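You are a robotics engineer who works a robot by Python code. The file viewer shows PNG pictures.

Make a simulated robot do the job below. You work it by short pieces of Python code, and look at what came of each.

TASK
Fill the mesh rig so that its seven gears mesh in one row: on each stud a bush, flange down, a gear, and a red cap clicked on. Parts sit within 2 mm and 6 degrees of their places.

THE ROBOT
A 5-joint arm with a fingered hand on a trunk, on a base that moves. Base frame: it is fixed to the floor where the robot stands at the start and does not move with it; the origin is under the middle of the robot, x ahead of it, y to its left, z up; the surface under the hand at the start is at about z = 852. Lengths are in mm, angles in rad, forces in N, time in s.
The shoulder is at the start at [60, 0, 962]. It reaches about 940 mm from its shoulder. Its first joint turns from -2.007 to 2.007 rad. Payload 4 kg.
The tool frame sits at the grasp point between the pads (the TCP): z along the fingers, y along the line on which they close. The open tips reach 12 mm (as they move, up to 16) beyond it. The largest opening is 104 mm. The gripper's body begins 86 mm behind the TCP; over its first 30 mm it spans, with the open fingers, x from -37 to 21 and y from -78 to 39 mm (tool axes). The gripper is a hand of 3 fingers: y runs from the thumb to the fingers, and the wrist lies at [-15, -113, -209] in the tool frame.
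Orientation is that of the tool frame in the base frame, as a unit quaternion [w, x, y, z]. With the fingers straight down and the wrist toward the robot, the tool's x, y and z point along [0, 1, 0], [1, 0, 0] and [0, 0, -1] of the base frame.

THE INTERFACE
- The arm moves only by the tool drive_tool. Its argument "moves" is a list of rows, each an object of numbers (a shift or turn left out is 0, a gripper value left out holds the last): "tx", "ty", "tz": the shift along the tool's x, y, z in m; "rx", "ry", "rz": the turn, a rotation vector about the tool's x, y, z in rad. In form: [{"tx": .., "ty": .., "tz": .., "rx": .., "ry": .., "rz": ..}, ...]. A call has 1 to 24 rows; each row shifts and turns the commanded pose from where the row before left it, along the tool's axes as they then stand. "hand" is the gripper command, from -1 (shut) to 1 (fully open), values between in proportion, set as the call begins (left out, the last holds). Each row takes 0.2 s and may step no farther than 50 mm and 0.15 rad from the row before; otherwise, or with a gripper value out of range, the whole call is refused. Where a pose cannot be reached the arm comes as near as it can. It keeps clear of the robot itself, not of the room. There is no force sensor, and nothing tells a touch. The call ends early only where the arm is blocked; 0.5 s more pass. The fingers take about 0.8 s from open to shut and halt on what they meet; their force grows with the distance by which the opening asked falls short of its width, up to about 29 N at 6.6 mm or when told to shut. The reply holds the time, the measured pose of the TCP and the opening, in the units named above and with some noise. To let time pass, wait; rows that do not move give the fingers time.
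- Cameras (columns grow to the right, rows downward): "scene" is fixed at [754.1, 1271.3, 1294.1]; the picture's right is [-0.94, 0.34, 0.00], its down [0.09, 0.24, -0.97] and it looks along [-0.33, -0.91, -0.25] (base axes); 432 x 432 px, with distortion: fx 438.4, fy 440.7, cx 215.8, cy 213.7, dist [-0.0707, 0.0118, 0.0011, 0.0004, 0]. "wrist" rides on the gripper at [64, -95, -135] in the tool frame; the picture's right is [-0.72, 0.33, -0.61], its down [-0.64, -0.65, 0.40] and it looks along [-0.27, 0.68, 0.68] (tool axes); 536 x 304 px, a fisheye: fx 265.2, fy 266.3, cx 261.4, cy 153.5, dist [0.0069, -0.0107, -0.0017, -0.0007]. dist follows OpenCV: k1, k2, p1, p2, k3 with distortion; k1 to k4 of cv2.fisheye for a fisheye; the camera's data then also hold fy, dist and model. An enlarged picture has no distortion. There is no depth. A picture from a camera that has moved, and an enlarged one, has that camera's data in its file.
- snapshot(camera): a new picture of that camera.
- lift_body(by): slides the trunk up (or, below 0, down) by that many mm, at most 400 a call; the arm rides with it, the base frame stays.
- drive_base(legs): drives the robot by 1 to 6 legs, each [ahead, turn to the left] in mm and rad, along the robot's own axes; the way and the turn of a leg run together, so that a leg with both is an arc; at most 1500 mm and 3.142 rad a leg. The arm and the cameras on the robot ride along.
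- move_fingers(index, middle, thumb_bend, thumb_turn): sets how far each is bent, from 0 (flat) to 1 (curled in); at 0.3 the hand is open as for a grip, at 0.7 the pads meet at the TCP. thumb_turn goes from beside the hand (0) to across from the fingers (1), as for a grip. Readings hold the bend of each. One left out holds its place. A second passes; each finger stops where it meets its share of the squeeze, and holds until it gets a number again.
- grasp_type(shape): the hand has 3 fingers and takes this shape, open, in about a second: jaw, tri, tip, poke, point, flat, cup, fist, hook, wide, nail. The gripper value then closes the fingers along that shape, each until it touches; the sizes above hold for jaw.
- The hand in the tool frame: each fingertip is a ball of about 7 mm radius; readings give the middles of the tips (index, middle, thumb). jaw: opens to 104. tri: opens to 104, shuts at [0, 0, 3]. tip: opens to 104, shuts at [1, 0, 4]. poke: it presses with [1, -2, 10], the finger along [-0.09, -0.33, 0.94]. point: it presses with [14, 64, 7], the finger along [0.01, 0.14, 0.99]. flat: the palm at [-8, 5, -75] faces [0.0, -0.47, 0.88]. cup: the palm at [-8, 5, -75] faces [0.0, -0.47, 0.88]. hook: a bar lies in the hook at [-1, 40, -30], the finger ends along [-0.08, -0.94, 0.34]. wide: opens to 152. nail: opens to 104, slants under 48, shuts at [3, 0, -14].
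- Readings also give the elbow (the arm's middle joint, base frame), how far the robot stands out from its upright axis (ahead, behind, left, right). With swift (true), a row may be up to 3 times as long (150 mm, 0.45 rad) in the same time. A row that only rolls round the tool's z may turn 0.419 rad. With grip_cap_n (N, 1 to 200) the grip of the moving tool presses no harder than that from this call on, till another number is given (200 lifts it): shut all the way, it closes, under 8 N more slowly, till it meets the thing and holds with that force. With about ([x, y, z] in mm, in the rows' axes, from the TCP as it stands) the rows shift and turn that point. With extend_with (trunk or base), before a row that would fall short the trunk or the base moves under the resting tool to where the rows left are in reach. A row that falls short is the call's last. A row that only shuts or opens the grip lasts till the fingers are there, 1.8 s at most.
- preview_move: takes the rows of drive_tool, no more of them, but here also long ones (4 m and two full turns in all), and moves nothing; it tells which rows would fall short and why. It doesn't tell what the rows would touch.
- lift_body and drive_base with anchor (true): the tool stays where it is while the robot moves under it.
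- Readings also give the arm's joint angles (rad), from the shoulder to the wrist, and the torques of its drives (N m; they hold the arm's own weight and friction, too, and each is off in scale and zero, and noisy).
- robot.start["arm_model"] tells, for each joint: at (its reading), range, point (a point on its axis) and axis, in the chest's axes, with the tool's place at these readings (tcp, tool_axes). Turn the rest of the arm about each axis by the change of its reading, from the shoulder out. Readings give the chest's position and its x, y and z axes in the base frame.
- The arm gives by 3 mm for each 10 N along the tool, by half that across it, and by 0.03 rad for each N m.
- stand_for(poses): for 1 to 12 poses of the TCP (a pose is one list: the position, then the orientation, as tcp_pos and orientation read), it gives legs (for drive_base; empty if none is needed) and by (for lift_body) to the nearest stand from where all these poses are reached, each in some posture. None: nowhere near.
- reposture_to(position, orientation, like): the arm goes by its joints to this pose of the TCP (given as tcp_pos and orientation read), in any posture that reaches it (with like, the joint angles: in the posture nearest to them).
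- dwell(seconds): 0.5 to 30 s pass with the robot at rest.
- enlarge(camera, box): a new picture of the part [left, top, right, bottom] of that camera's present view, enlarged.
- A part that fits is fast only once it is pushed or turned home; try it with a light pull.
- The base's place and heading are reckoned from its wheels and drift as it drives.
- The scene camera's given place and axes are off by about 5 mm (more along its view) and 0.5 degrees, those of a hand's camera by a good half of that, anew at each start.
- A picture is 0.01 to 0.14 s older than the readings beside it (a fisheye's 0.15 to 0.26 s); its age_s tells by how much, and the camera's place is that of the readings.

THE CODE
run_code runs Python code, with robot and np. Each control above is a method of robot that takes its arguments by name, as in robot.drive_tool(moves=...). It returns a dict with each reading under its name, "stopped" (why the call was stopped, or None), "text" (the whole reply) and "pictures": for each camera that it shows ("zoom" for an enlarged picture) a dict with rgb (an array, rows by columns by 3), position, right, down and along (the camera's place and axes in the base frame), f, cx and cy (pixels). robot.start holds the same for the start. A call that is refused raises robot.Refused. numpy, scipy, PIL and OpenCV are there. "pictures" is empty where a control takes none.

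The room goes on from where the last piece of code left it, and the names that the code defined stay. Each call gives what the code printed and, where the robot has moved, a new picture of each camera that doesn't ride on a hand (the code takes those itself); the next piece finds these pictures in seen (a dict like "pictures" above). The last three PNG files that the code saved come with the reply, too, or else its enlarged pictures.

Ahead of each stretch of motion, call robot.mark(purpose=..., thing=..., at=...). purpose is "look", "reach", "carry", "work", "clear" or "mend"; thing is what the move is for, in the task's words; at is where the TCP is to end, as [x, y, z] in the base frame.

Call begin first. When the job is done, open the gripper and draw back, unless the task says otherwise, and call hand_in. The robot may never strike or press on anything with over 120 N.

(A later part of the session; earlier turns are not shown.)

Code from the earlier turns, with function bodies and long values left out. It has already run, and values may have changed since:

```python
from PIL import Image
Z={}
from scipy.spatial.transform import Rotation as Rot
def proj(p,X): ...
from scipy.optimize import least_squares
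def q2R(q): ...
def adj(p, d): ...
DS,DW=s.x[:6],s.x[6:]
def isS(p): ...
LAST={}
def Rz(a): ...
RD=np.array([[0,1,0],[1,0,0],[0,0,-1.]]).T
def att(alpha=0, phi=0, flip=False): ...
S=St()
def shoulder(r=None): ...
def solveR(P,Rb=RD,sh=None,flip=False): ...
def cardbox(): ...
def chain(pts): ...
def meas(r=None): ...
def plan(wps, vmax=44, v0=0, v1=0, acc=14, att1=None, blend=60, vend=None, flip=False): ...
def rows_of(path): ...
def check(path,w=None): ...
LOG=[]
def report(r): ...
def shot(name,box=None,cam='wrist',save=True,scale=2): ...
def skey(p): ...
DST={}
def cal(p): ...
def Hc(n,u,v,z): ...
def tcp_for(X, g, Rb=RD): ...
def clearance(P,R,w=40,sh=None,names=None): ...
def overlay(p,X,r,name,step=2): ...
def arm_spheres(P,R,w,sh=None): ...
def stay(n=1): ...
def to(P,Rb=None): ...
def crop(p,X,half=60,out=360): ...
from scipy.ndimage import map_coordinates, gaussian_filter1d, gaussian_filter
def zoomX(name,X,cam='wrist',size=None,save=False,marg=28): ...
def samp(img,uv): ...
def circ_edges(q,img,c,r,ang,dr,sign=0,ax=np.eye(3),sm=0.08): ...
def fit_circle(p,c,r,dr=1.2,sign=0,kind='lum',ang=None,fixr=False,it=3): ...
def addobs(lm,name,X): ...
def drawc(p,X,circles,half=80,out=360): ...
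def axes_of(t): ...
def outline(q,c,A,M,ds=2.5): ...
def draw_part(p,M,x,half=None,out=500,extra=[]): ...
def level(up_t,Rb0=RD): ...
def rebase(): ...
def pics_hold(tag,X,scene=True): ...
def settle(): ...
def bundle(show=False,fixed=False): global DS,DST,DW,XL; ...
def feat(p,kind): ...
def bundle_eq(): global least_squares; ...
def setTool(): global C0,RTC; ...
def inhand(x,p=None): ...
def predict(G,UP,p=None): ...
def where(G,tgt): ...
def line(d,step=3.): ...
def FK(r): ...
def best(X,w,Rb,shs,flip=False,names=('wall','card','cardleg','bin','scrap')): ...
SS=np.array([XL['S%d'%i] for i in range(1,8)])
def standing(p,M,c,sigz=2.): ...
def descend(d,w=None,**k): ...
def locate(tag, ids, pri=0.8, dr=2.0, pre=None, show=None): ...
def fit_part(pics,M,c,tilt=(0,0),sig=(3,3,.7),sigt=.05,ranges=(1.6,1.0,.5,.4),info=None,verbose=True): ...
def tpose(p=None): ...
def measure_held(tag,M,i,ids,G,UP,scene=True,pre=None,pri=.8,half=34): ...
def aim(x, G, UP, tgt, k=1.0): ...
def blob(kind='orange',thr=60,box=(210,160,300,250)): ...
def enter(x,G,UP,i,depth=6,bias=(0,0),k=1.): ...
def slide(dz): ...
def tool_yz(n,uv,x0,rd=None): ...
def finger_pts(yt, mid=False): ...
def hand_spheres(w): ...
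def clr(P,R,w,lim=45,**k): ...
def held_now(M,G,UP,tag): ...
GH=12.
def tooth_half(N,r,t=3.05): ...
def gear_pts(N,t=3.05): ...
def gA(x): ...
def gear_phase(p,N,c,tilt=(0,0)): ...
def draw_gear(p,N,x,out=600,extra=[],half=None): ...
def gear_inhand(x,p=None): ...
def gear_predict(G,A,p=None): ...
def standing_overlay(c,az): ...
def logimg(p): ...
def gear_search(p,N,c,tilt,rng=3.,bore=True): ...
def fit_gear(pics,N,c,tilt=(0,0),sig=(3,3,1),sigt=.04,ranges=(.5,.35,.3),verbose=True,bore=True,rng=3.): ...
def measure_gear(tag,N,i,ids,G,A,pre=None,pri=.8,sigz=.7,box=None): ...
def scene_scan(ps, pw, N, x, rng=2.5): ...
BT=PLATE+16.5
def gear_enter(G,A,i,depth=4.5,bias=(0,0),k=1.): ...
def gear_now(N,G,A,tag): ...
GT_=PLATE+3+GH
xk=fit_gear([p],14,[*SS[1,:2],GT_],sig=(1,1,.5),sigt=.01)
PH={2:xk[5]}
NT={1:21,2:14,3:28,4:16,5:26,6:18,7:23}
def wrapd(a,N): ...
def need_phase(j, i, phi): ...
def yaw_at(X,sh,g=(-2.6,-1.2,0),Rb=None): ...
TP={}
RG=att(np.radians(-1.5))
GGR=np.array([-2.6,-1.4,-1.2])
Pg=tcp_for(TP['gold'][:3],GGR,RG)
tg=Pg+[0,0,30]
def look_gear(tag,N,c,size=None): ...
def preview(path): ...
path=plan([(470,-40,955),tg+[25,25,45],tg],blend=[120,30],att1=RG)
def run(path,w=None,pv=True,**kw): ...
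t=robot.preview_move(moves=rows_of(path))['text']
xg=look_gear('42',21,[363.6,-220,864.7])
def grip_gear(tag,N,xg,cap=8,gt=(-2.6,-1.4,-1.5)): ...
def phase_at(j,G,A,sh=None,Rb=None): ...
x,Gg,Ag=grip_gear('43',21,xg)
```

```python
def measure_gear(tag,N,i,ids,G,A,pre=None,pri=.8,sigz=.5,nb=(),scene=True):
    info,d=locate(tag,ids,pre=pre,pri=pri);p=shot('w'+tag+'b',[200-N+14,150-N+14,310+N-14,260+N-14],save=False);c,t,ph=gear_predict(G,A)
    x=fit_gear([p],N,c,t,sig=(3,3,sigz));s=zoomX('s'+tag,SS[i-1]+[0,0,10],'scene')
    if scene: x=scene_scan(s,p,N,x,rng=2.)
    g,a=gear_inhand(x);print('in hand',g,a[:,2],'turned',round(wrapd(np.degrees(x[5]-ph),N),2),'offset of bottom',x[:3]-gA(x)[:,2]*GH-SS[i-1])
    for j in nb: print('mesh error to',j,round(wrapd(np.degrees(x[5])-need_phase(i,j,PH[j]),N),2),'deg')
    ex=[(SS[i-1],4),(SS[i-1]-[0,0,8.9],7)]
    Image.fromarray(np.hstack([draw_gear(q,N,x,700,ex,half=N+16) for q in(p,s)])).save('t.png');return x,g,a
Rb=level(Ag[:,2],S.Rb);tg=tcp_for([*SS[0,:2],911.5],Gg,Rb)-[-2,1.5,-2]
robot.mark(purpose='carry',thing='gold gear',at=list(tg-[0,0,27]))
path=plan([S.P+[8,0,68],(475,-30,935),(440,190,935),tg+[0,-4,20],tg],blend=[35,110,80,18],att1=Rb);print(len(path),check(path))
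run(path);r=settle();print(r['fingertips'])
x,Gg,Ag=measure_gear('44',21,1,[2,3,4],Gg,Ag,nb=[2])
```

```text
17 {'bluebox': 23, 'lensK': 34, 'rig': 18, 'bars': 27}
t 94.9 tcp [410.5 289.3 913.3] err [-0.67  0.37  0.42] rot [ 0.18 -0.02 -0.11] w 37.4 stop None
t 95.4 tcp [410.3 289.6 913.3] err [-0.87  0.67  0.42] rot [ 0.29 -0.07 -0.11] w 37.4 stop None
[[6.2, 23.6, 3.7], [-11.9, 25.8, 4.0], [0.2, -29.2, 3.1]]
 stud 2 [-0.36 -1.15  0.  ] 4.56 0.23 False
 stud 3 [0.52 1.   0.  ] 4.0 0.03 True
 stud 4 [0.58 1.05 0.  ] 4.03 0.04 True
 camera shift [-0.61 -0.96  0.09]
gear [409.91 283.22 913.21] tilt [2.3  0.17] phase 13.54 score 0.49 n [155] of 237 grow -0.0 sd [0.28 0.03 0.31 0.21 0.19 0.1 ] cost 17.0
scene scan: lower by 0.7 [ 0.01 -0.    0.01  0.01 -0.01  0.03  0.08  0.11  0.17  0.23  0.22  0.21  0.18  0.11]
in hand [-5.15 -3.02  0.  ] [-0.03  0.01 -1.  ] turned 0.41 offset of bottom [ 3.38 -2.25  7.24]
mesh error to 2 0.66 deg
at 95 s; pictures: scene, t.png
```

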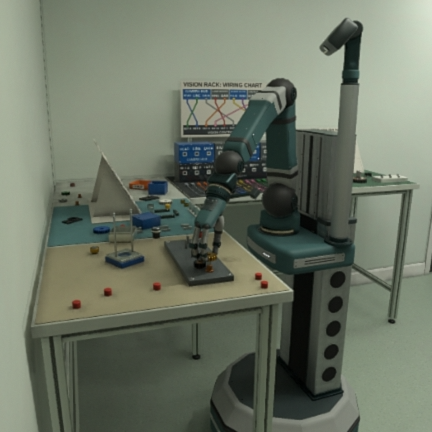

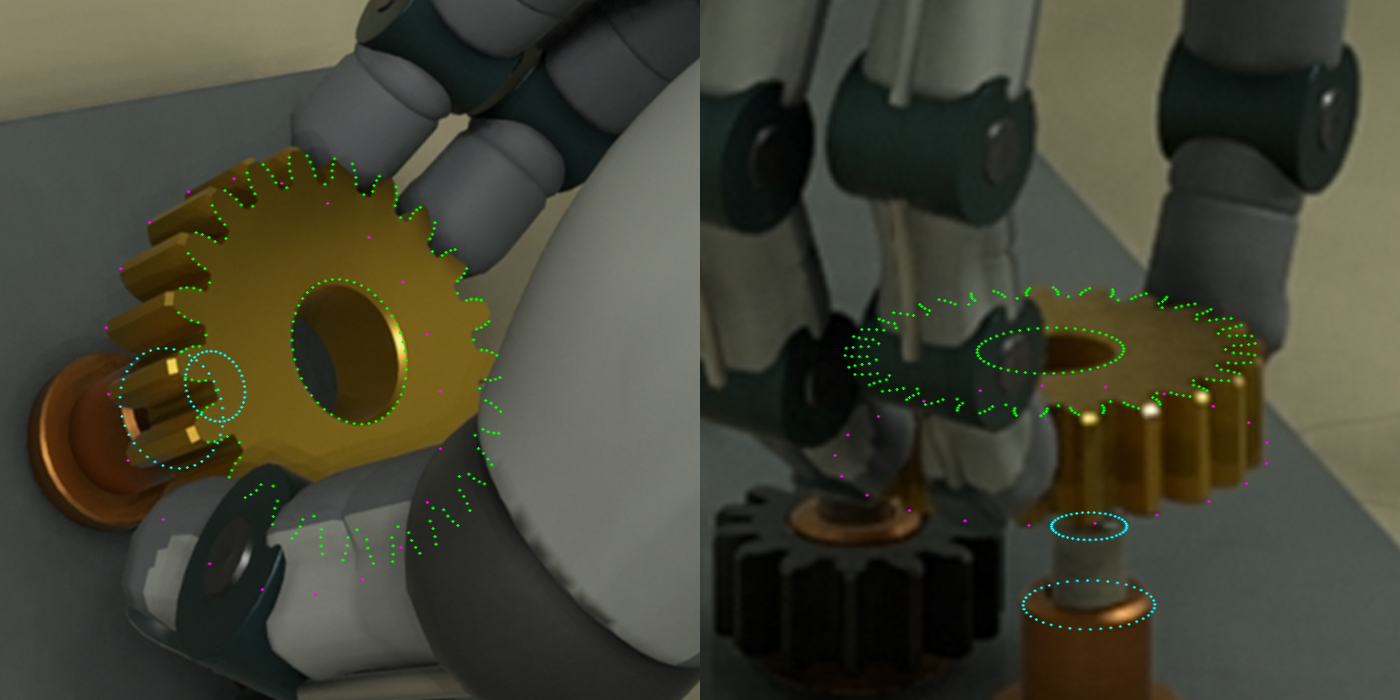

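```python
def outcome(G,A,i,Rb):
    # pose of the held gear if the hand goes to the stud with attitude Rb
    P,R=tpose();Gb=G-A[:,2]*GH;part=P+R@Gb;tgt=np.array([*SS[i-1,:2],BT]);Pn=S.P+tgt-part
    for _ in range(3): Pn=S.P+(tgt-part)+(S.R-solveR(Pn,Rb))@Gb
    M=solveR(Pn,Rb)@S.R.T@R@A;return Pn,np.degrees(np.arccos(min(1,M[2,2]))),np.degrees(np.arctan2(M[1,0]-M[0,1],M[0,0]+M[1,1]))
def options(G,A,i,nb,phs=(-3,-2,-1,0,1,2,3)):
    P,R=tpose();Rb0=level(S.R.T@(R@A[:,2]),S.Rb);out={}
    for ph in phs:
        Rb=Rot.from_rotvec([np.radians(ph),0,0]).as_matrix()@Rb0;Pn,t,a=outcome(G,A,i,Rb);out[ph]=Rb
        print('lean',ph,'tilt',round(t,2),'mesh',[round(wrapd(a-need_phase(i,j,PH[j]),NT[i]),2) for j in nb])
    return out
o=options(Gg,Ag,1,[2]);print(Rot.from_matrix(RD.T@S.Rb).as_rotvec()*57.3,Rot.from_matrix(RD.T@o[0]).as_rotvec()*57.3)
```

```text
lean -3 tilt 3.0 mesh [np.float64(8.45)]
lean -2 tilt 2.0 mesh [np.float64(6.97)]
lean -1 tilt 1.0 mesh [np.float64(5.49)]
lean 0 tilt 0.0 mesh [np.float64(4.01)]
lean 1 tilt 1.0 mesh [np.float64(2.52)]
lean 2 tilt 2.0 mesh [np.float64(1.03)]
lean 3 tilt 3.0 mesh [np.float64(-0.46)]
[-1.36  0.22  0.  ] [-0.1  -1.71 -0.02]
at 95 s; pictures: none, as the robot has not moved
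```

```python
Rb=Rot.from_rotvec([np.radians(2.1),0,0]).as_matrix()@o[0];Pn,t,a=outcome(Gg,Ag,1,Rb);print(Pn-S.P,t)
run(to(Pn+[0,0,13],Rb)+to(Pn+[0,0,7],Rb)+to(Pn+[0,0,3],Rb));r=settle()
x,Gg,Ag=measure_gear('45',21,1,[3,4,5],Gg,Ag,nb=[2])
```

```text
[ -3.17   2.38 -15.27] 2.10000000000142
t 96.2 tcp [406.7 292.2 900. ] err [-1.3   0.89 -0.6 ] rot [ 0.09  0.26 -0.46] w 37.4 stop None
t 96.7 tcp [406.6 292.  900.3] err [-1.4   0.69 -0.3 ] rot [ 0.14  0.11 -0.46] w 37.4 stop None
 stud 3 [0.07 0.16 0.  ] 4.0 0.03 True
 stud 4 [0.1  0.34 0.  ] 4.03 0.06 True
 stud 5 [0.05 0.15 0.  ] 4.26 0.07 False
 camera shift [-0.26 -0.12  0.21]
gear [407.41 285.69 900.27] tilt [1.57 1.29] phase 13.5 score 0.54 n [155] of 237 grow 0.03 sd [0.27 0.03 0.31 0.2  0.17 0.08] cost 14.7
scene scan: lower by 0.2 [ 0.01 -0.01  0.02  0.07  0.07  0.12  0.2   0.2   0.2   0.19  0.14  0.09  0.06  0.03]
in hand [-5.16 -3.02 -0.01] [-0.03  0.01 -1.  ] turned -0.02 offset of bottom [ 0.19  0.04 -5.2 ]
mesh error to 2 0.62 deg
at 97 s; pictures: scene, t.png
```

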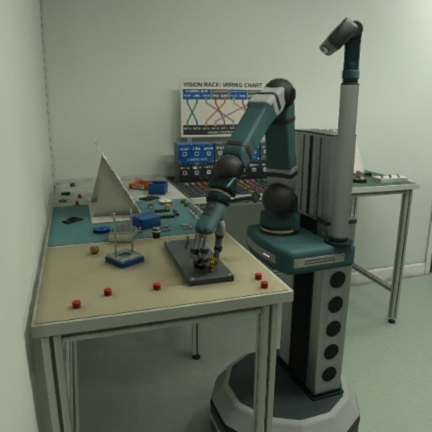

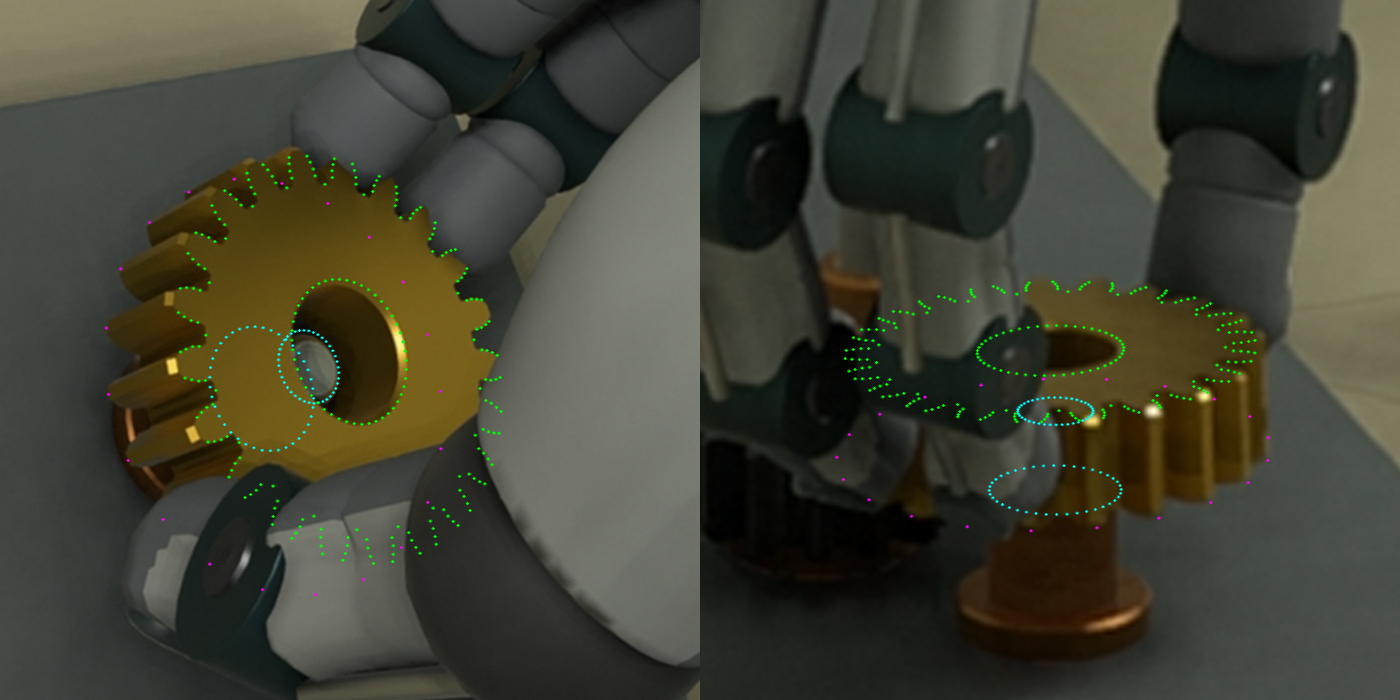

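```python
P=S.P.copy();r=run(sum([to(P-[0,0,h]) for h in(2,3.6,5,6.4,7.8)],[]));print(r['joint torques'],r['fingertips'])
x2,g2,a2=gear_now(21,Gg,Ag,'46')
Image.fromarray(np.hstack([draw_gear(Z['w46b'],21,x2,600,half=36),crop(zoomX('s46',SS[0],'scene'),SS[0]-[0,0,6],90,600)])).save('t.png')
```

```text
t 98.0 tcp [406.2 291.1 893.3] err [-1.8  -0.21  0.5 ] rot [ 0.14  0.11 -0.45] w 37.4 stop None
[0.69, -9.86, -0.17, -5.53, 0.14, -0.74, 0.18] [[6.2, 23.6, 3.7], [-11.9, 25.8, 4.0], [0.2, -29.2, 3.1]]
gear [408.07 285.56 892.12] tilt [1.64 1.47] phase 13.41 score 0.56 n [154] of 237 grow 0.03 sd [0.21 0.03 0.24 0.2  0.16 0.08] cost 12.7
slip [ 0.06 -0.09 -0.08] tilt change [-0.07 -0.02]
at 98 s; pictures: scene, t.png
```

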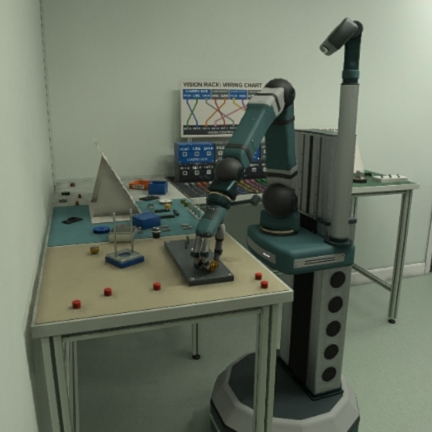

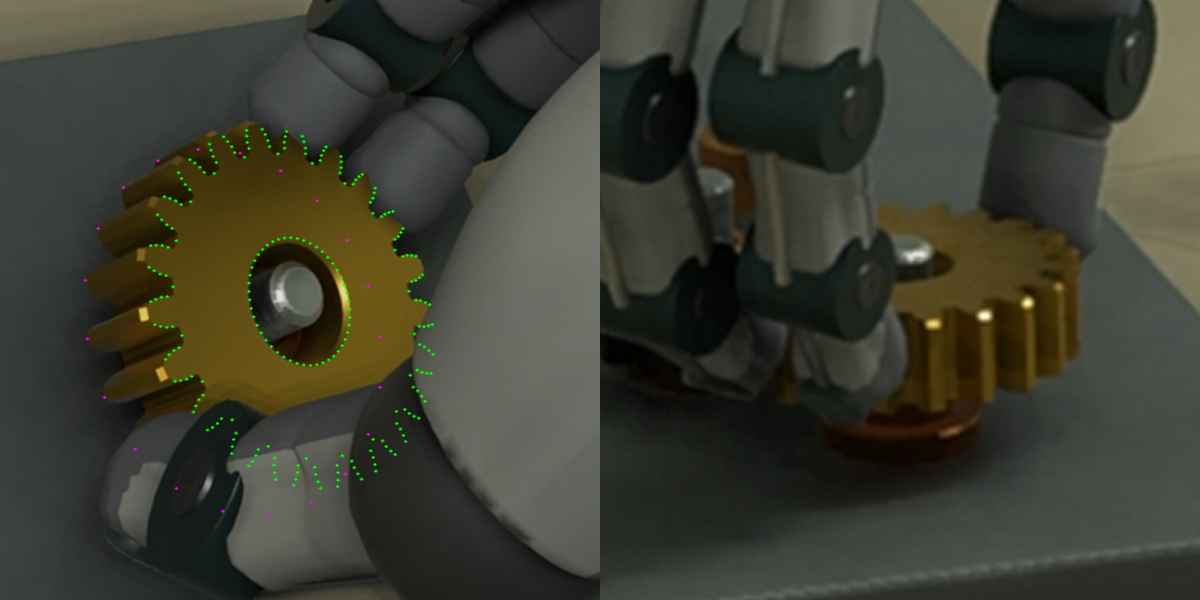

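```python
slide(7.2)
robot.mark(purpose='clear',thing='gold gear',at=list(S.P+[0,0,40]))
r=run(stay(1),w=54);print(r['fingertips'])
def seated(tag,js,ids,pre=None,pri=.8):
    info,d=locate(tag,ids,pre=pre,pri=pri);ims=[]
    for j in js:
        N=NT[j];X=[*SS[j-1,:2],GT_];p=zoomX('w%sg%d'%(tag,j),X,size=int(60+2.4*N));x=fit_gear([p],N,X,sig=(1,1,.7),sigt=.02,rng=1.5);PH[j]=x[5];print(' stud',j,'off',x[:3]-X);ims.append(draw_gear(p,N,x,500,half=N+8))
    ims.append(crop(zoomX('s'+tag,SS[js[0]-1],'scene'),SS[js[0]-1]-[0,0,12],110,500));Image.fromarray(np.hstack(ims)).save('t.png')
seated('47',[1,2],[1,2,3,4]);print('mesh',wrapd(np.degrees(PH[1])-need_phase(1,2,PH[2]),21))
for dx in(-160,-140,-120,-100,-80,-60,-40,-20,0):
    sh=shoulder()[0]+[dx,0,0];print(dx,round(wrapd(np.degrees(TP['white'][5])+yaw_at(SS[2],sh)-yaw_at(TP['white'][:3],sh)-need_phase(3,2,PH[2]),28),1),round(wrapd(np.degrees(TP['white'][5])+yaw_at(SS[2],sh)-yaw_at(TP['white'][:3],shoulder()[0])-need_phase(3,2,PH[2]),28),1),round(yaw_at(SS[2],sh),1))
```

```text
t 98.7 tcp [407.4 291.2 885.1] err [-0.6  -0.11 -0.5 ] rot [ 0.09  0.26 -0.45] w 37.4 stop None
t 99.9 tcp [407.4 291.2 885.1] err [-0.6  -0.11 -0.5 ] rot [ 0.14  0.11 -0.45] w 53.6 stop None
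[[6.5, 32.9, 4.6], [-11.1, 34.2, 5.0], [0.1, -34.3, 2.8]]
 stud 1 [1.42 1.69 0.  ] 4.05 0.05 True
 stud 2 [-1.91 -0.78  0.  ] 4.53 0.3 False
 stud 3 [1.62 1.64 0.  ] 4.03 0.04 True
 stud 4 [1.58 1.56 0.  ] 4.06 0.06 True
 camera shift [-1.35 -1.69 -0.17]
gear [406.54 285.83 884.8 ] tilt [-0.04 -0.12] phase 13.08 score 0.64 n [170] of 237 grow 0.03 sd [0.27 0.03 0.31 0.18 0.15 0.08] cost 11.4
 stud 1 off [-0.59 -0.16  1.  ]
gear [424.66 256.06 884.22] tilt [0.02 0.32] phase 8.54 score 0.03 n [13] of 174 grow 0.02 sd [0.55 0.15 0.57 0.87 1.12 0.79] cost 3.3
 stud 2 off [1.27 1.18 0.42]
mesh -5.795853510631909
-160 3.1 2.7 22.0
-140 5.3 3.5 22.8
-120 -5.3 4.3 23.6
-100 -2.9 5.3 24.6
-80 -0.4 6.3 25.6
-60 2.3 -5.5 26.6
-40 5.1 -4.3 27.8
-20 -4.8 -3.1 29.1
0 -1.7 -1.7 30.4
at 100 s; pictures: scene, t.png
```

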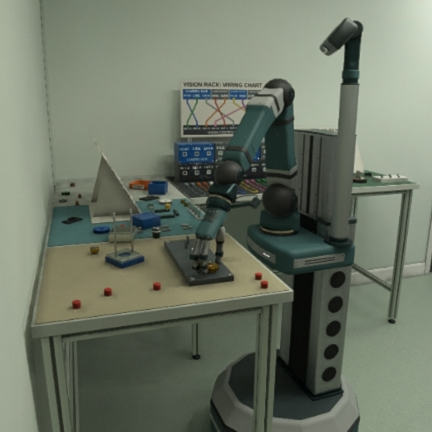

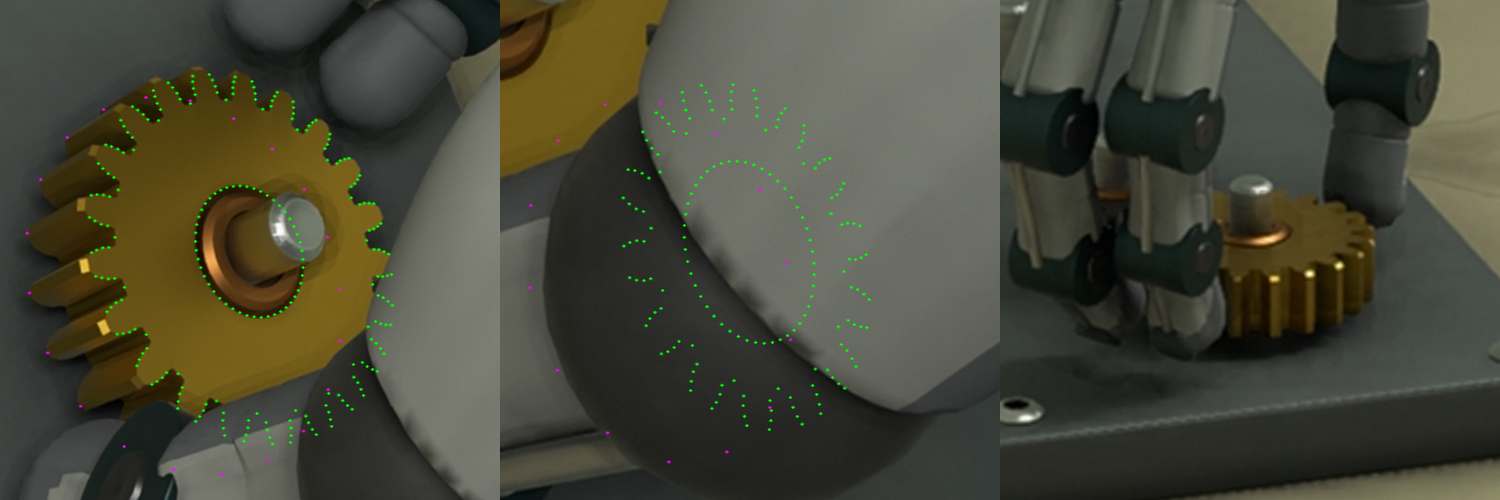

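```python
PH[2]=xk[5]
ODO=np.zeros(3)
def odoR(o): return Rz(o[2])
def odoP(P,o): return Rz(o[2])@(np.array(P,float)-PIV)+PIV+[o[0],o[1],0]
PIV=np.array([410,175,0.])
def meas(r=None):
    r=r or S.r;o=r.get('odo',np.zeros(3));return odoP(r['tcp_pos'],o),odoR(o)@q2R(r['orientation'])
def chest(r=None):
    r=r or S.r;o=r.get('odo',np.zeros(3));A=np.array(r['chest axes']).T;return odoP(r['chest position'],o),Rz(np.arctan2(A[1,0],A[0,0])+o[2])
def shoulder(r=None):
    c,A=chest(r);return c+60*A[:,0],np.arctan2(A[1,0],A[0,0])
def cal(p):
    if isS(p): return adj(p,DS)
    q=adj(p,DW+(DST.get(skey(p),0) if 'rd' in p else 0));o=p['rd'].get('odo') if 'rd' in p else None
    if o is not None:
        q['position']=odoP(q['position'],o)
        for k in('right','down','along'): q[k]=odoR(o)@q[k]
    return q
def report(r):
    r['odo']=ODO.copy();S.r=r;P,R=meas(r);LOG.append((S.P.copy(),S.R.copy(),r))
    print('t',r['time_s'],'tcp',P,'err',P-S.P,'rot',Rot.from_matrix(R@S.R.T).as_rotvec()*57.3,'w',r['width'],r['stopped'] or '')
def ride(fn,**k):
    c0,A0=chest();r=fn(**k);r['odo']=ODO.copy();c1,A1=chest(r);S.P=c1+A1@A0.T@(S.P-c0);S.R=A1@A0.T@S.R;report(r);print('base',r['robot x, y, heading'],'shoulder',shoulder())
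    if r['stopped']: print(r['text'])
    return r
def set_odo(o):
    global ODO
    c0,A0=chest();ODO=np.array(o,float);S.r['odo']=ODO.copy();c1,A1=chest();S.P=c1+A1@A0.T@(S.P-c0);S.R=A1@A0.T@S.R;print('odo',ODO[:2],np.degrees(ODO[2]))
def zoomX(name,X,cam='wrist',size=None,save=False,marg=28):
    p=cal(LAST[cam]);u,v=proj(p,X)[0];h,w=p['rgb'].shape[:2]
    if size is None: size=72 if cam=='scene' else 84
    if v>h-size/2: size=min(max(size,2*(v-h+marg+4)),400);t=min(h-8,2*v-h);b=h
    else: t=max(0,v-size/2);b=t+size
    l=np.clip(u-size/2,0,w-size)
    return shot(name,[round(l),round(t),round(l+size),round(b)],cam,save=save)
RW=att(np.radians(-1.),np.radians(2.5))
for dx in(-300,-270,-250,-235,-220,-200):
    sh=shoulder()[0]+[dx,0,0];y=yaw_at(SS[2],sh,Rb=RW);P=SS[2,:2]+34.5*np.array([np.cos(np.radians(y+14)),np.sin(np.radians(y+14))])
    print(dx,round(wrapd(np.degrees(TP['white'][5])+y-yaw_at(TP['white'][:3],sh,Rb=RW)-need_phase(3,2,PH[2]),28),1),round(y,1),np.linalg.norm(P-SS[1,:2]).round(1))
    Pg=np.array([323.5,-521,863.5]);print('   ',clr(Pg,solveR(Pg,RW,sh),72,sh=sh))
print([Hc('g',*uv,860) for uv in[(968,453),(1000,508),(977,547),(945,487)]],XL['ycap'],Hc('g',829,522,868))
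```

```text
-300 -5.2 14.1 24.4
    {}
-270 -2.8 14.9 24.0
    {}
-250 -1.1 15.4 23.6
    {}
-235 0.2 15.9 23.4
    {}
-220 1.6 16.3 23.1
    {}
-200 3.5 17.0 22.7
    {}
[array([ 415.15, -625.75,  860.  ]), array([ 352.35, -662.75,  860.  ]), array([ 330.14, -619.48,  860.  ]), array([ 392.73, -585.57,  860.  ])] [ 335.35 -437.7   866.39] [ 404.99 -442.55  868.  ]
at 100 s; pictures: none, as the robot has not moved
```

```python
path=plan([S.P+[0,0,45],(440,235,955)],blend=25,att1=RW);print(check(path,54));run(path)
robot.mark(purpose='reach',thing='white gear',at=[325,-520,864])
r=ride(robot.drive_base,legs=[[-237,0]]);print(r['text'][-420:])
Pg=tcp_for([323.5,-521,864],GGR,RW);tg=Pg+[0,0,30]
path=plan([(310,-60,960),tg+[0,25,45],tg],blend=[150,30]);print(len(path),check(path,72))
run(path,w=72);settle()
xg=look_gear('48',28,[323.5,-521,864.5])
```

```text
{'rig': 20}
t 101.5 tcp [438.  235.  955.4] err [-2.   0.   0.4] rot [ 0.13  0.2  -0.17] w 54.2 
t 103.3 tcp [196.  236.7 955.6] err [ 0.46 -0.06 -0.7 ] rot [-0.02  0.16 -0.21] w 54.2 
base [-239.6, -0.6, 0.011] shoulder (array([-181.6 ,   -0.53,  962.4 ]), np.float64(0.007899835659820506))
 -34.3, 2.8]]
joint angles: [-0.515, -0.113, 0.0, 2.199, 0.0, 0.393, 0.075]
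joint torques: [-0.21, -8.36, 0.11, -5.89, 0.15, -0.58, 0.21]
elbow: [-179.9, -0.6, 1299.8]
trunk travel left (down, up): [-475.0, 515.0]
robot x, y, heading: [-239.6, -0.6, 0.011]
stands out: [507.0, 286.0, 326.0, 326.0]
chest position: [-241.6, -1.0, 962.4]
chest axes: [[1.0, 0.0079, -0.0005], [-0.0079, 1.0, -0.0001], [0.0005, 0.0001, 1.0]]
21 {}
t 108.0 tcp [ 322.9 -521.   888.9] err [-3.54 -0.6  -4.04] rot [ 0.25  0.27 -0.22] w 73.5 
t 108.5 tcp [ 322.8 -521.1  889. ] err [-3.64 -0.7  -3.94] rot [ 0.25  0.27 -0.22] w 73.5 
gear [ 318.4  -524.11  864.61] tilt [-0.02  0.01] phase 0.95 score 0.69 n [211] of 300 grow 0.1 sd [0.03 0.2  0.28 0.08 0.09 0.04] cost 15.4
rel [-6.02 -2.67 24.32]
at 108 s; pictures: scene, t.png
```

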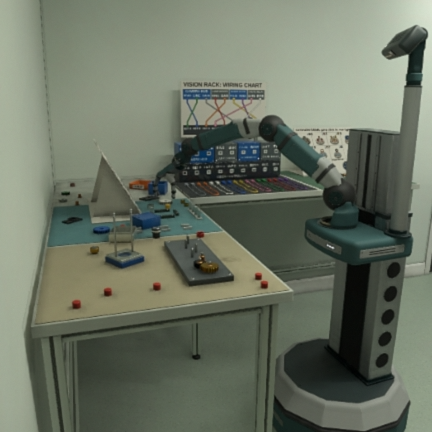

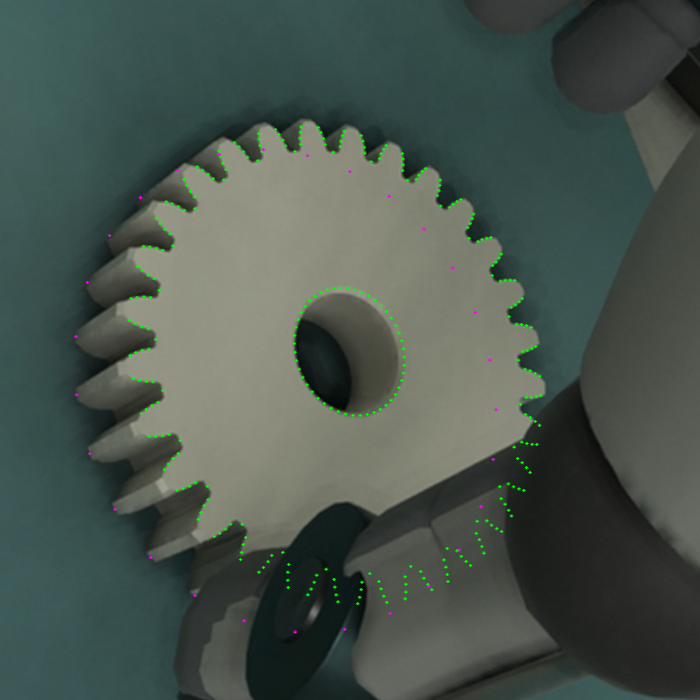

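```python
x,Gg,Ag=grip_gear('49',28,xg,gt=(-2.8,-1.4,-1.5))
for dx in(-60,-30,0,30,60): print(dx,wrapd(phase_at(3,Gg,Ag,shoulder()[0]+[dx,0,0])-need_phase(3,2,PH[2]),28))
```

```text
[ -2.27  -0.6  -25.94]
t 109.6 tcp [ 320.2 -521.9  863.8] err [-3.97 -0.9  -3.2 ] rot [ 0.21  0.38 -0.07] w 73.5 
t 111.1 tcp [ 320.2 -522.1  863.3] err [-3.97 -1.1  -3.7 ] rot [ 0.1   0.34 -0.07] w 52.9 
[0.51, 0.51, 0.49, 1.0] [[5.8, 32.1, 3.6], [-11.0, 31.5, 4.0], [-0.2, -36.6, 3.2]]
gear [ 315.78 -523.61  864.36] tilt [-0.15  0.14] phase 1.63 score 0.62 n [189] of 300 grow 0.08 sd [0.05 0.25 0.31 0.14 0.15 0.06] cost 14.6
in hand [-3.28 -4.27 -0.72] [ 0.04  0.01 -1.  ] turned 0.6759800555215989
-60 -0.9285584409164276
-30 -0.1419886511705588
0 0.7160294853358291
30 1.6552064113211937
60 2.6869856470319515
at 111 s; pictures: scene, t.png
```

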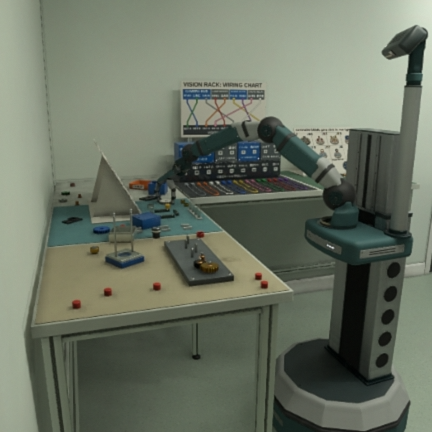

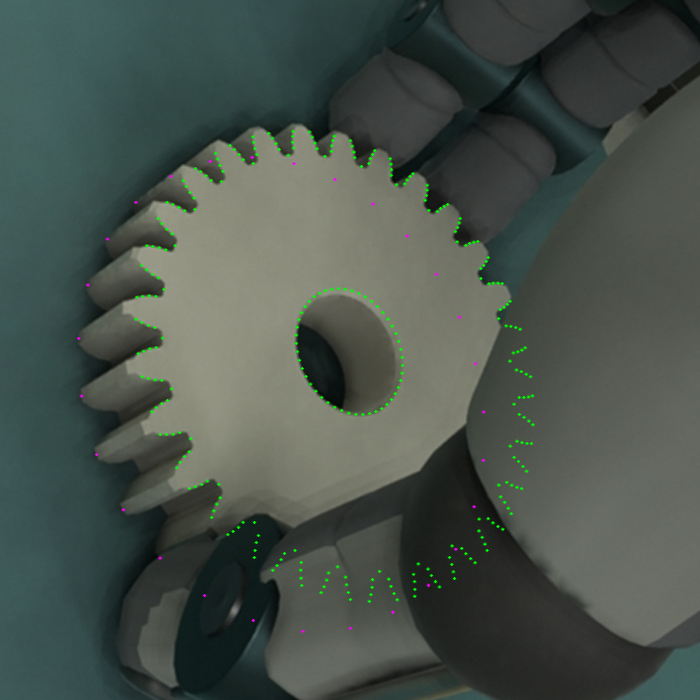

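```python
def stud_score(p,X,rng,ppm=4,r=4.):
    q=cal(p);half=rng+r+2;n=int(2*half*ppm)+1;g=np.arange(n)/ppm-half
    P=np.stack([X[0]+g[None,:]+0*g[:,None],X[1]+g[:,None]+0*g[None,:],np.full((n,n),X[2])],-1).reshape(-1,3)
    im=samp(np.log(p['rgb'].mean(2,keepdims=True)+12.),proj(q,P).reshape(n,n,2))[...,0];gx=gaussian_filter(im,1,order=(0,1));gy=gaussian_filter(im,1,order=(1,0));m=np.hypot(gx,gy)+.03
    k=int(rng*ppm);c=int(round(half*ppm));sc=np.zeros((2*k+1,2*k+1))
    for a in np.linspace(0,2*np.pi,48,endpoint=False):
        u,v=c+int(round(r*ppm*np.cos(a))),c+int(round(r*ppm*np.sin(a)));sc-=((np.cos(a)*gx+np.sin(a)*gy)/m)[v-k:v+k+1,u-k:u+k+1]/48
    return sc
def relocate(tag,ids,rng=9,turn=True):
    shot('w'+tag,save=False);DST.pop(round(S.r['time_s'],2),None);pics={i:zoomX('w%sr%d'%(tag,i),SS[i-1],size=84) for i in ids};scs={i:stud_score(pics[i],SS[i-1],rng) for i in ids}
    from scipy.ndimage import maximum_filter
    tot=sum(maximum_filter(s,5) for s in scs.values());j=np.unravel_index(gaussian_filter(tot,1).argmax(),tot.shape);d=np.array([j[1]/4-rng,j[0]/4-rng,0]);print(' coarse',d,round(tot.max()/len(ids),2))
    A=[];B=[];ims=[]
    for i in ids:
        c,r,e=fit_circle(pics[i],SS[i-1]+d,4,dr=1.2,sign=-1,kind='stud',it=4);ok=abs(r-4.03)<.2 and e<.08;print(' stud',i,c-SS[i-1],round(r,2),round(e,2),ok);ims.append(drawc(pics[i],c,[(c,r)],70,250))
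        if ok: A.append(c);B.append(SS[i-1])
    Image.fromarray(np.hstack(ims)).save('t2.png');A=np.array(A);B=np.array(B);o=cal(pics[ids[0]])['position'];V=(A-o)/np.abs((A-o)[:,2:])
    def f(x): return np.r_[np.concatenate([(odoP(a+v*x[3],x[:3])-b)[:2]/.08 for a,v,b in zip(A,V,B)]),x[2]/(.01 if turn else .0005),x[3]/.8]
    s=least_squares(f,np.zeros(4),x_scale=[1,1,.01,1]);x=s.x;print(' fix',x[:2],np.degrees(x[2]),'z',x[3],'cost',round(s.cost,1))
    set_odo(np.r_[(Rz(x[2])@np.r_[ODO[:2],0])[:2]+x[:2],ODO[2]+x[2]])
Rb=level(Ag[:,2],S.Rb);tg=tcp_for([*SS[2,:2],915],Gg,Rb)-[-2,1,-3]+[-3,-1,0]
robot.mark(purpose='carry',thing='white gear',at=list(tg-[0,0,33]))
path=plan([S.P+[0,0,72],(345,-230,940),(385,80,940),tg+[0,-6,18],tg],blend=[35,110,80,15],att1=Rb);print(len(path),check(path))
run(path);r=settle();print(r['fingertips'])
relocate('50',[1,2,5,6]);shot('w50a',[100,100,340,304])
```

```text
22 {'rig': 23}
t 115.9 tcp [405.1 217.8 915.8] err [-1.68 -1.67 -1.68] rot [ 0.08  0.38 -0.22] w 51.4 
t 116.4 tcp [405.  217.7 916.2] err [-1.78 -1.77 -1.28] rot [ 0.17  0.32 -0.31] w 51.4 
[[7.1, 30.9, 4.2], [-10.9, 31.5, 4.8], [-0.2, -36.6, 3.2]]
 coarse [-3.5 -1.5  0. ] 0.84
 stud 1 [-3.5  -1.34  0.  ] 4.03 0.03 True
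 stud 2 [-3.48 -1.35  0.  ] 4.02 0.03 True
 stud 5 [-3.51 -1.55  0.  ] 4.02 0.04 True
 stud 6 [-3.39 -1.73  0.  ] 4.04 0.05 True
 fix [3.69 1.39] -0.02385001658604173 z -0.320821071297041 cost 0.8
odo [3.69 1.39] -0.02385001658604173
at 116 s; pictures: scene, t2.png, w50a.png
```

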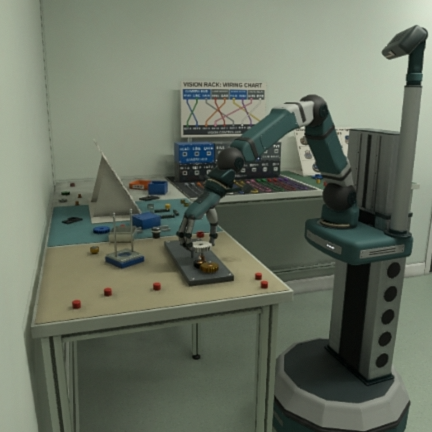

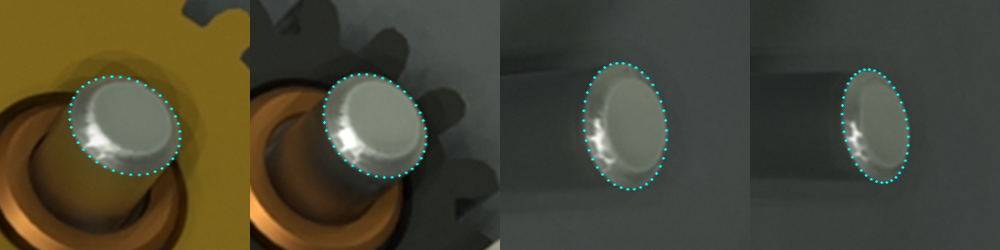

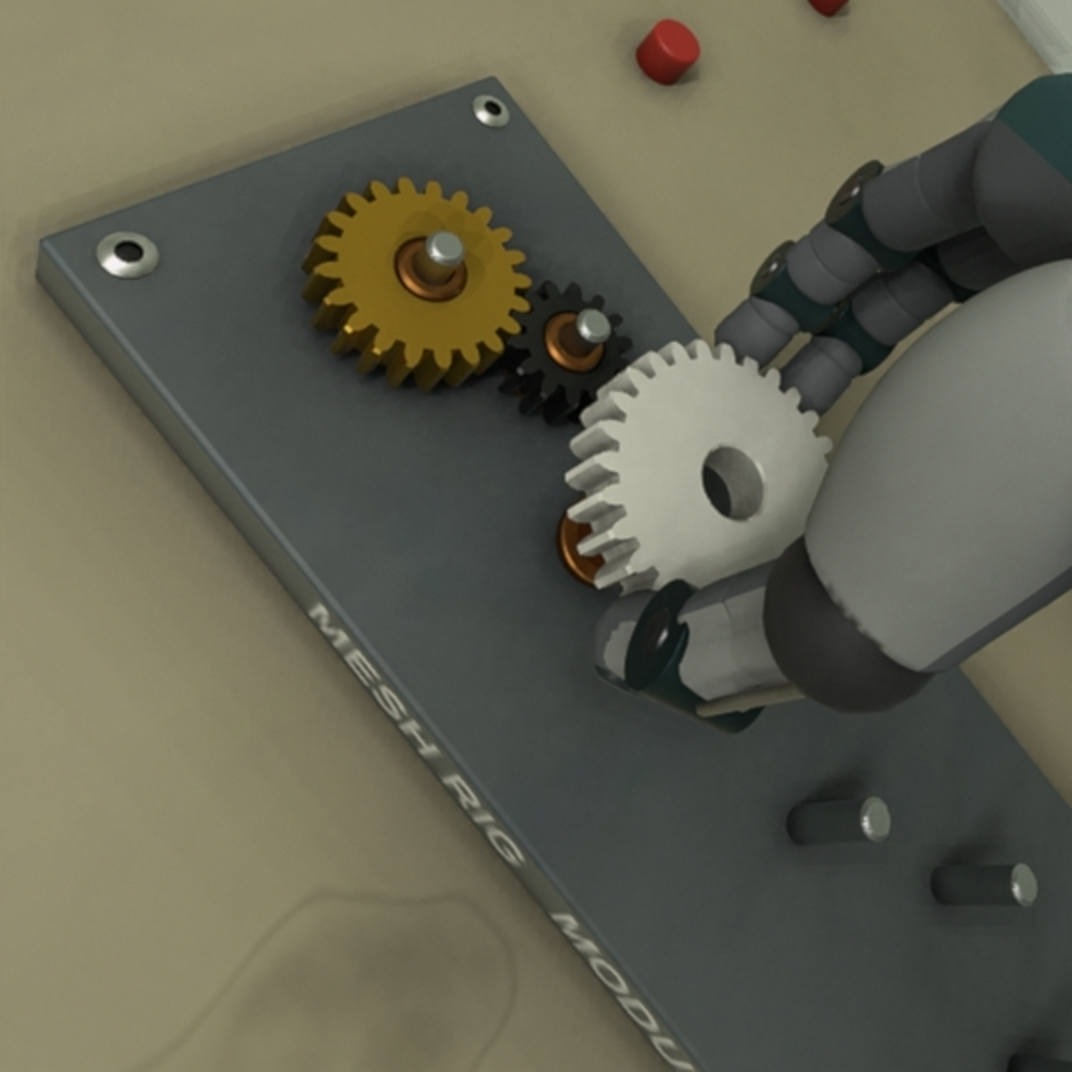

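```python
seated('50',[1,2],[1,2,5,6]);print('mesh 1-2',wrapd(np.degrees(PH[1])-need_phase(1,2,PH[2]),21))
x,Gg,Ag=measure_gear('50',28,3,[1,2,5,6],Gg,Ag,nb=[2]);o=options(Gg,Ag,3,[2],(-2,-1,0,1,2))
```

```text
stud 1 [0.23 0.07 0.  ] 4.02 0.02 True
 stud 2 [0.24 0.05 0.  ] 4.02 0.02 True
 stud 5 [ 0.15 -0.1   0.  ] 4.02 0.03 True
 stud 6 [ 0.27 -0.38  0.  ] 4.04 0.05 True
 camera shift [ 0.   -0.02 -0.31]
gear [406.74 285.56 884.9 ] tilt [ 0.08 -0.09] phase 13.06 score 0.93 n [227] of 237 grow 0.07 sd [0.21 0.07 0.32 0.15 0.15 0.07] cost 11.8
 stud 1 off [-0.38 -0.43  1.1 ]
gear [423.04 255.03 884.54] tilt [0.19 0.19] phase 17.62 score 0.71 n [145] of 174 grow 0.02 sd [0.33 0.03 0.45 0.31 0.28 0.14] cost 13.7
 stud 2 off [-0.35  0.15  0.74]
mesh 1-2 0.2417403603379924
 stud 1 [0.23 0.07 0.  ] 4.02 0.03 True
 stud 2 [0.24 0.05 0.  ] 4.02 0.02 True
 stud 5 [ 0.15 -0.1   0.  ] 4.02 0.03 True
 stud 6 [ 0.27 -0.38  0.  ] 4.04 0.05 True
 camera shift [ 0.   -0.02 -0.31]
gear [407.45 213.59 915.81] tilt [1.3  0.32] phase 4.86 score 0.58 n [178] of 300 grow 0.08 sd [0.22 0.06 0.29 0.13 0.13 0.05] cost 10.5
scene scan: lower by -0.3 [0.06 0.09 0.15 0.23 0.34 0.46 0.5  0.42 0.33 0.26 0.22 0.18 0.15 0.11]
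in hand [-3.69 -3.75 -1.19] [ 0.03  0.01 -1.  ] turned 1.83 offset of bottom [ 2.58 -3.19 10.84]
mesh error to 2 2.01 deg
lean -2 tilt 2.0 mesh [np.float64(-5.81)]
lean -1 tilt 1.0 mesh [np.float64(5.64)]
lean 0 tilt 0.0 mesh [np.float64(4.22)]
lean 1 tilt 1.0 mesh [np.float64(2.82)]
lean 2 tilt 2.0 mesh [np.float64(1.41)]
at 116 s; pictures: t.png
```

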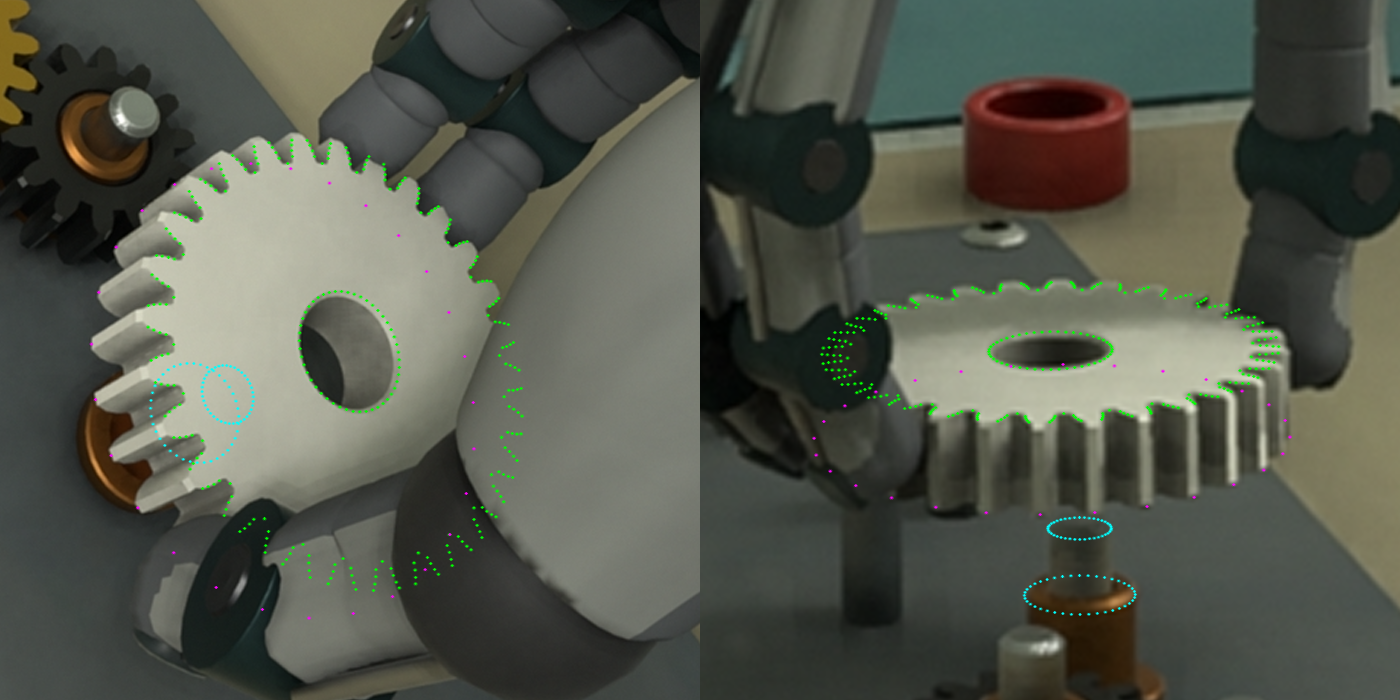

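```python
Rb=Rot.from_rotvec([np.radians(2.7),0,0]).as_matrix()@o[0];Pn,t,a=outcome(Gg,Ag,3,Rb);print(Pn-S.P,t)
run(to(Pn+[0,0,15],Rb)+to(Pn+[0,0,11],Rb)+to(Pn+[0,0,6],Rb)+to(Pn+[0,0,3.3],Rb));r=settle()
x,Gg,Ag=measure_gear('51',28,3,[1,2,5,6],Gg,Ag,nb=[2])
```

```text
[ -2.39   2.87 -18.74] 2.7000000000010296
t 117.5 tcp [406.31 222.19 900.1 ] err [-1.79 -1.53 -1.95] rot [ 0.17 -0.02 -0.12] w 52.1 
t 118.0 tcp [406.41 222.19 900.3 ] err [-1.69 -1.53 -1.75] rot [ 0.17 -0.02 -0.12] w 52.1 
 stud 1 [-0.52  1.16  0.  ] 4.01 0.03 True
 stud 2 [-0.43  1.17  0.  ] 4.02 0.02 True
 stud 5 [-0.17  0.81  0.  ] 4.03 0.03 True
 stud 6 [0.04 0.51 0.  ] 4.05 0.05 True
 camera shift [ 0.55 -1.1  -0.36]
gear [405.17 215.43 900.8 ] tilt [2.67 0.45] phase 2.75 score 0.58 n [179] of 300 grow 0.08 sd [0.23 0.06 0.29 0.13 0.13 0.05] cost 10.8
scene scan: lower by -0.1 [0.03 0.06 0.13 0.2  0.28 0.39 0.48 0.48 0.41 0.32 0.24 0.18 0.15 0.13]
in hand [-4.24 -3.95 -1.21] [ 0.02  0.01 -1.  ] turned -0.79 offset of bottom [ 0.44 -1.11 -4.36]
mesh error to 2 -0.1 deg
at 118 s; pictures: scene, t.png
```

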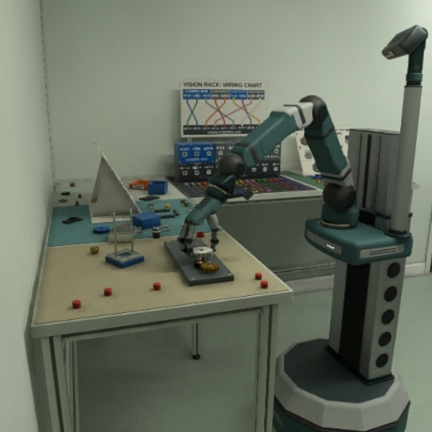

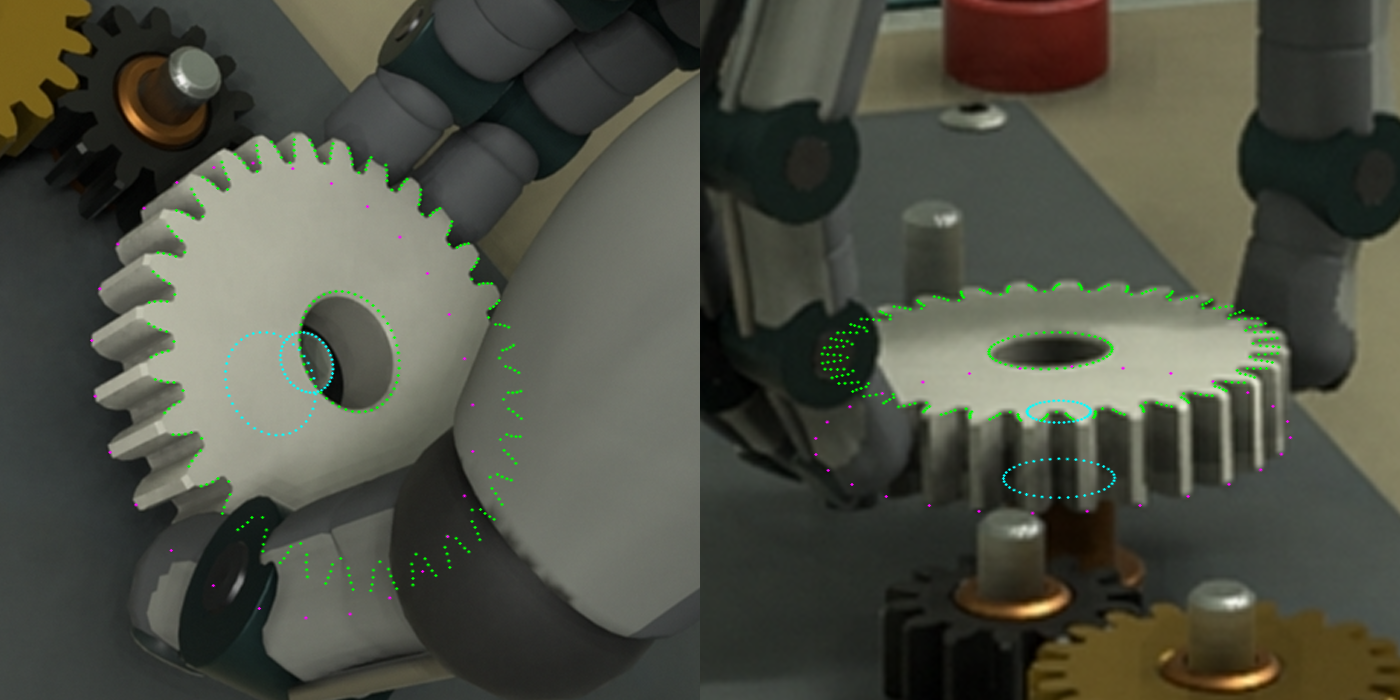

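```python
P=S.P+[-.4,1.,0];r=run(sum([to(P-[0,0,h]) for h in(1.3,3,4.6,6.2,7.8,9.3)],[]));print(r['joint torques'],r['fingertips'])
x2,g2,a2=gear_now(28,Gg,Ag,'52')
Image.fromarray(np.hstack([draw_gear(Z['w52b'],28,x2,600,half=44),crop(zoomX('s52',SS[2],'scene'),SS[2]-[0,0,6],110,600)])).save('t.png')
```

```text
t 119.7 tcp [407.51 224.19 891.1 ] err [-0.19 -0.53 -1.65] rot [ 0.26 -0.09 -0.22] w 51.6 
[0.59, -17.22, -0.08, -5.64, 0.13, -0.67, 0.11] [[6.5, 29.1, 3.3], [-10.1, 31.4, 3.5], [-0.2, -37.5, 2.8]]
gear [404.08 219.11 890.74] tilt [ 0.63 -0.17] phase 4.28 score 0.59 n [191] of 300 grow 0.06 sd [0.17 0.05 0.22 0.14 0.13 0.05] cost 14.3
slip [-0.14 -0.57  0.07] tilt change [ 2.23 -0.07]
at 120 s; pictures: scene, t.png
```

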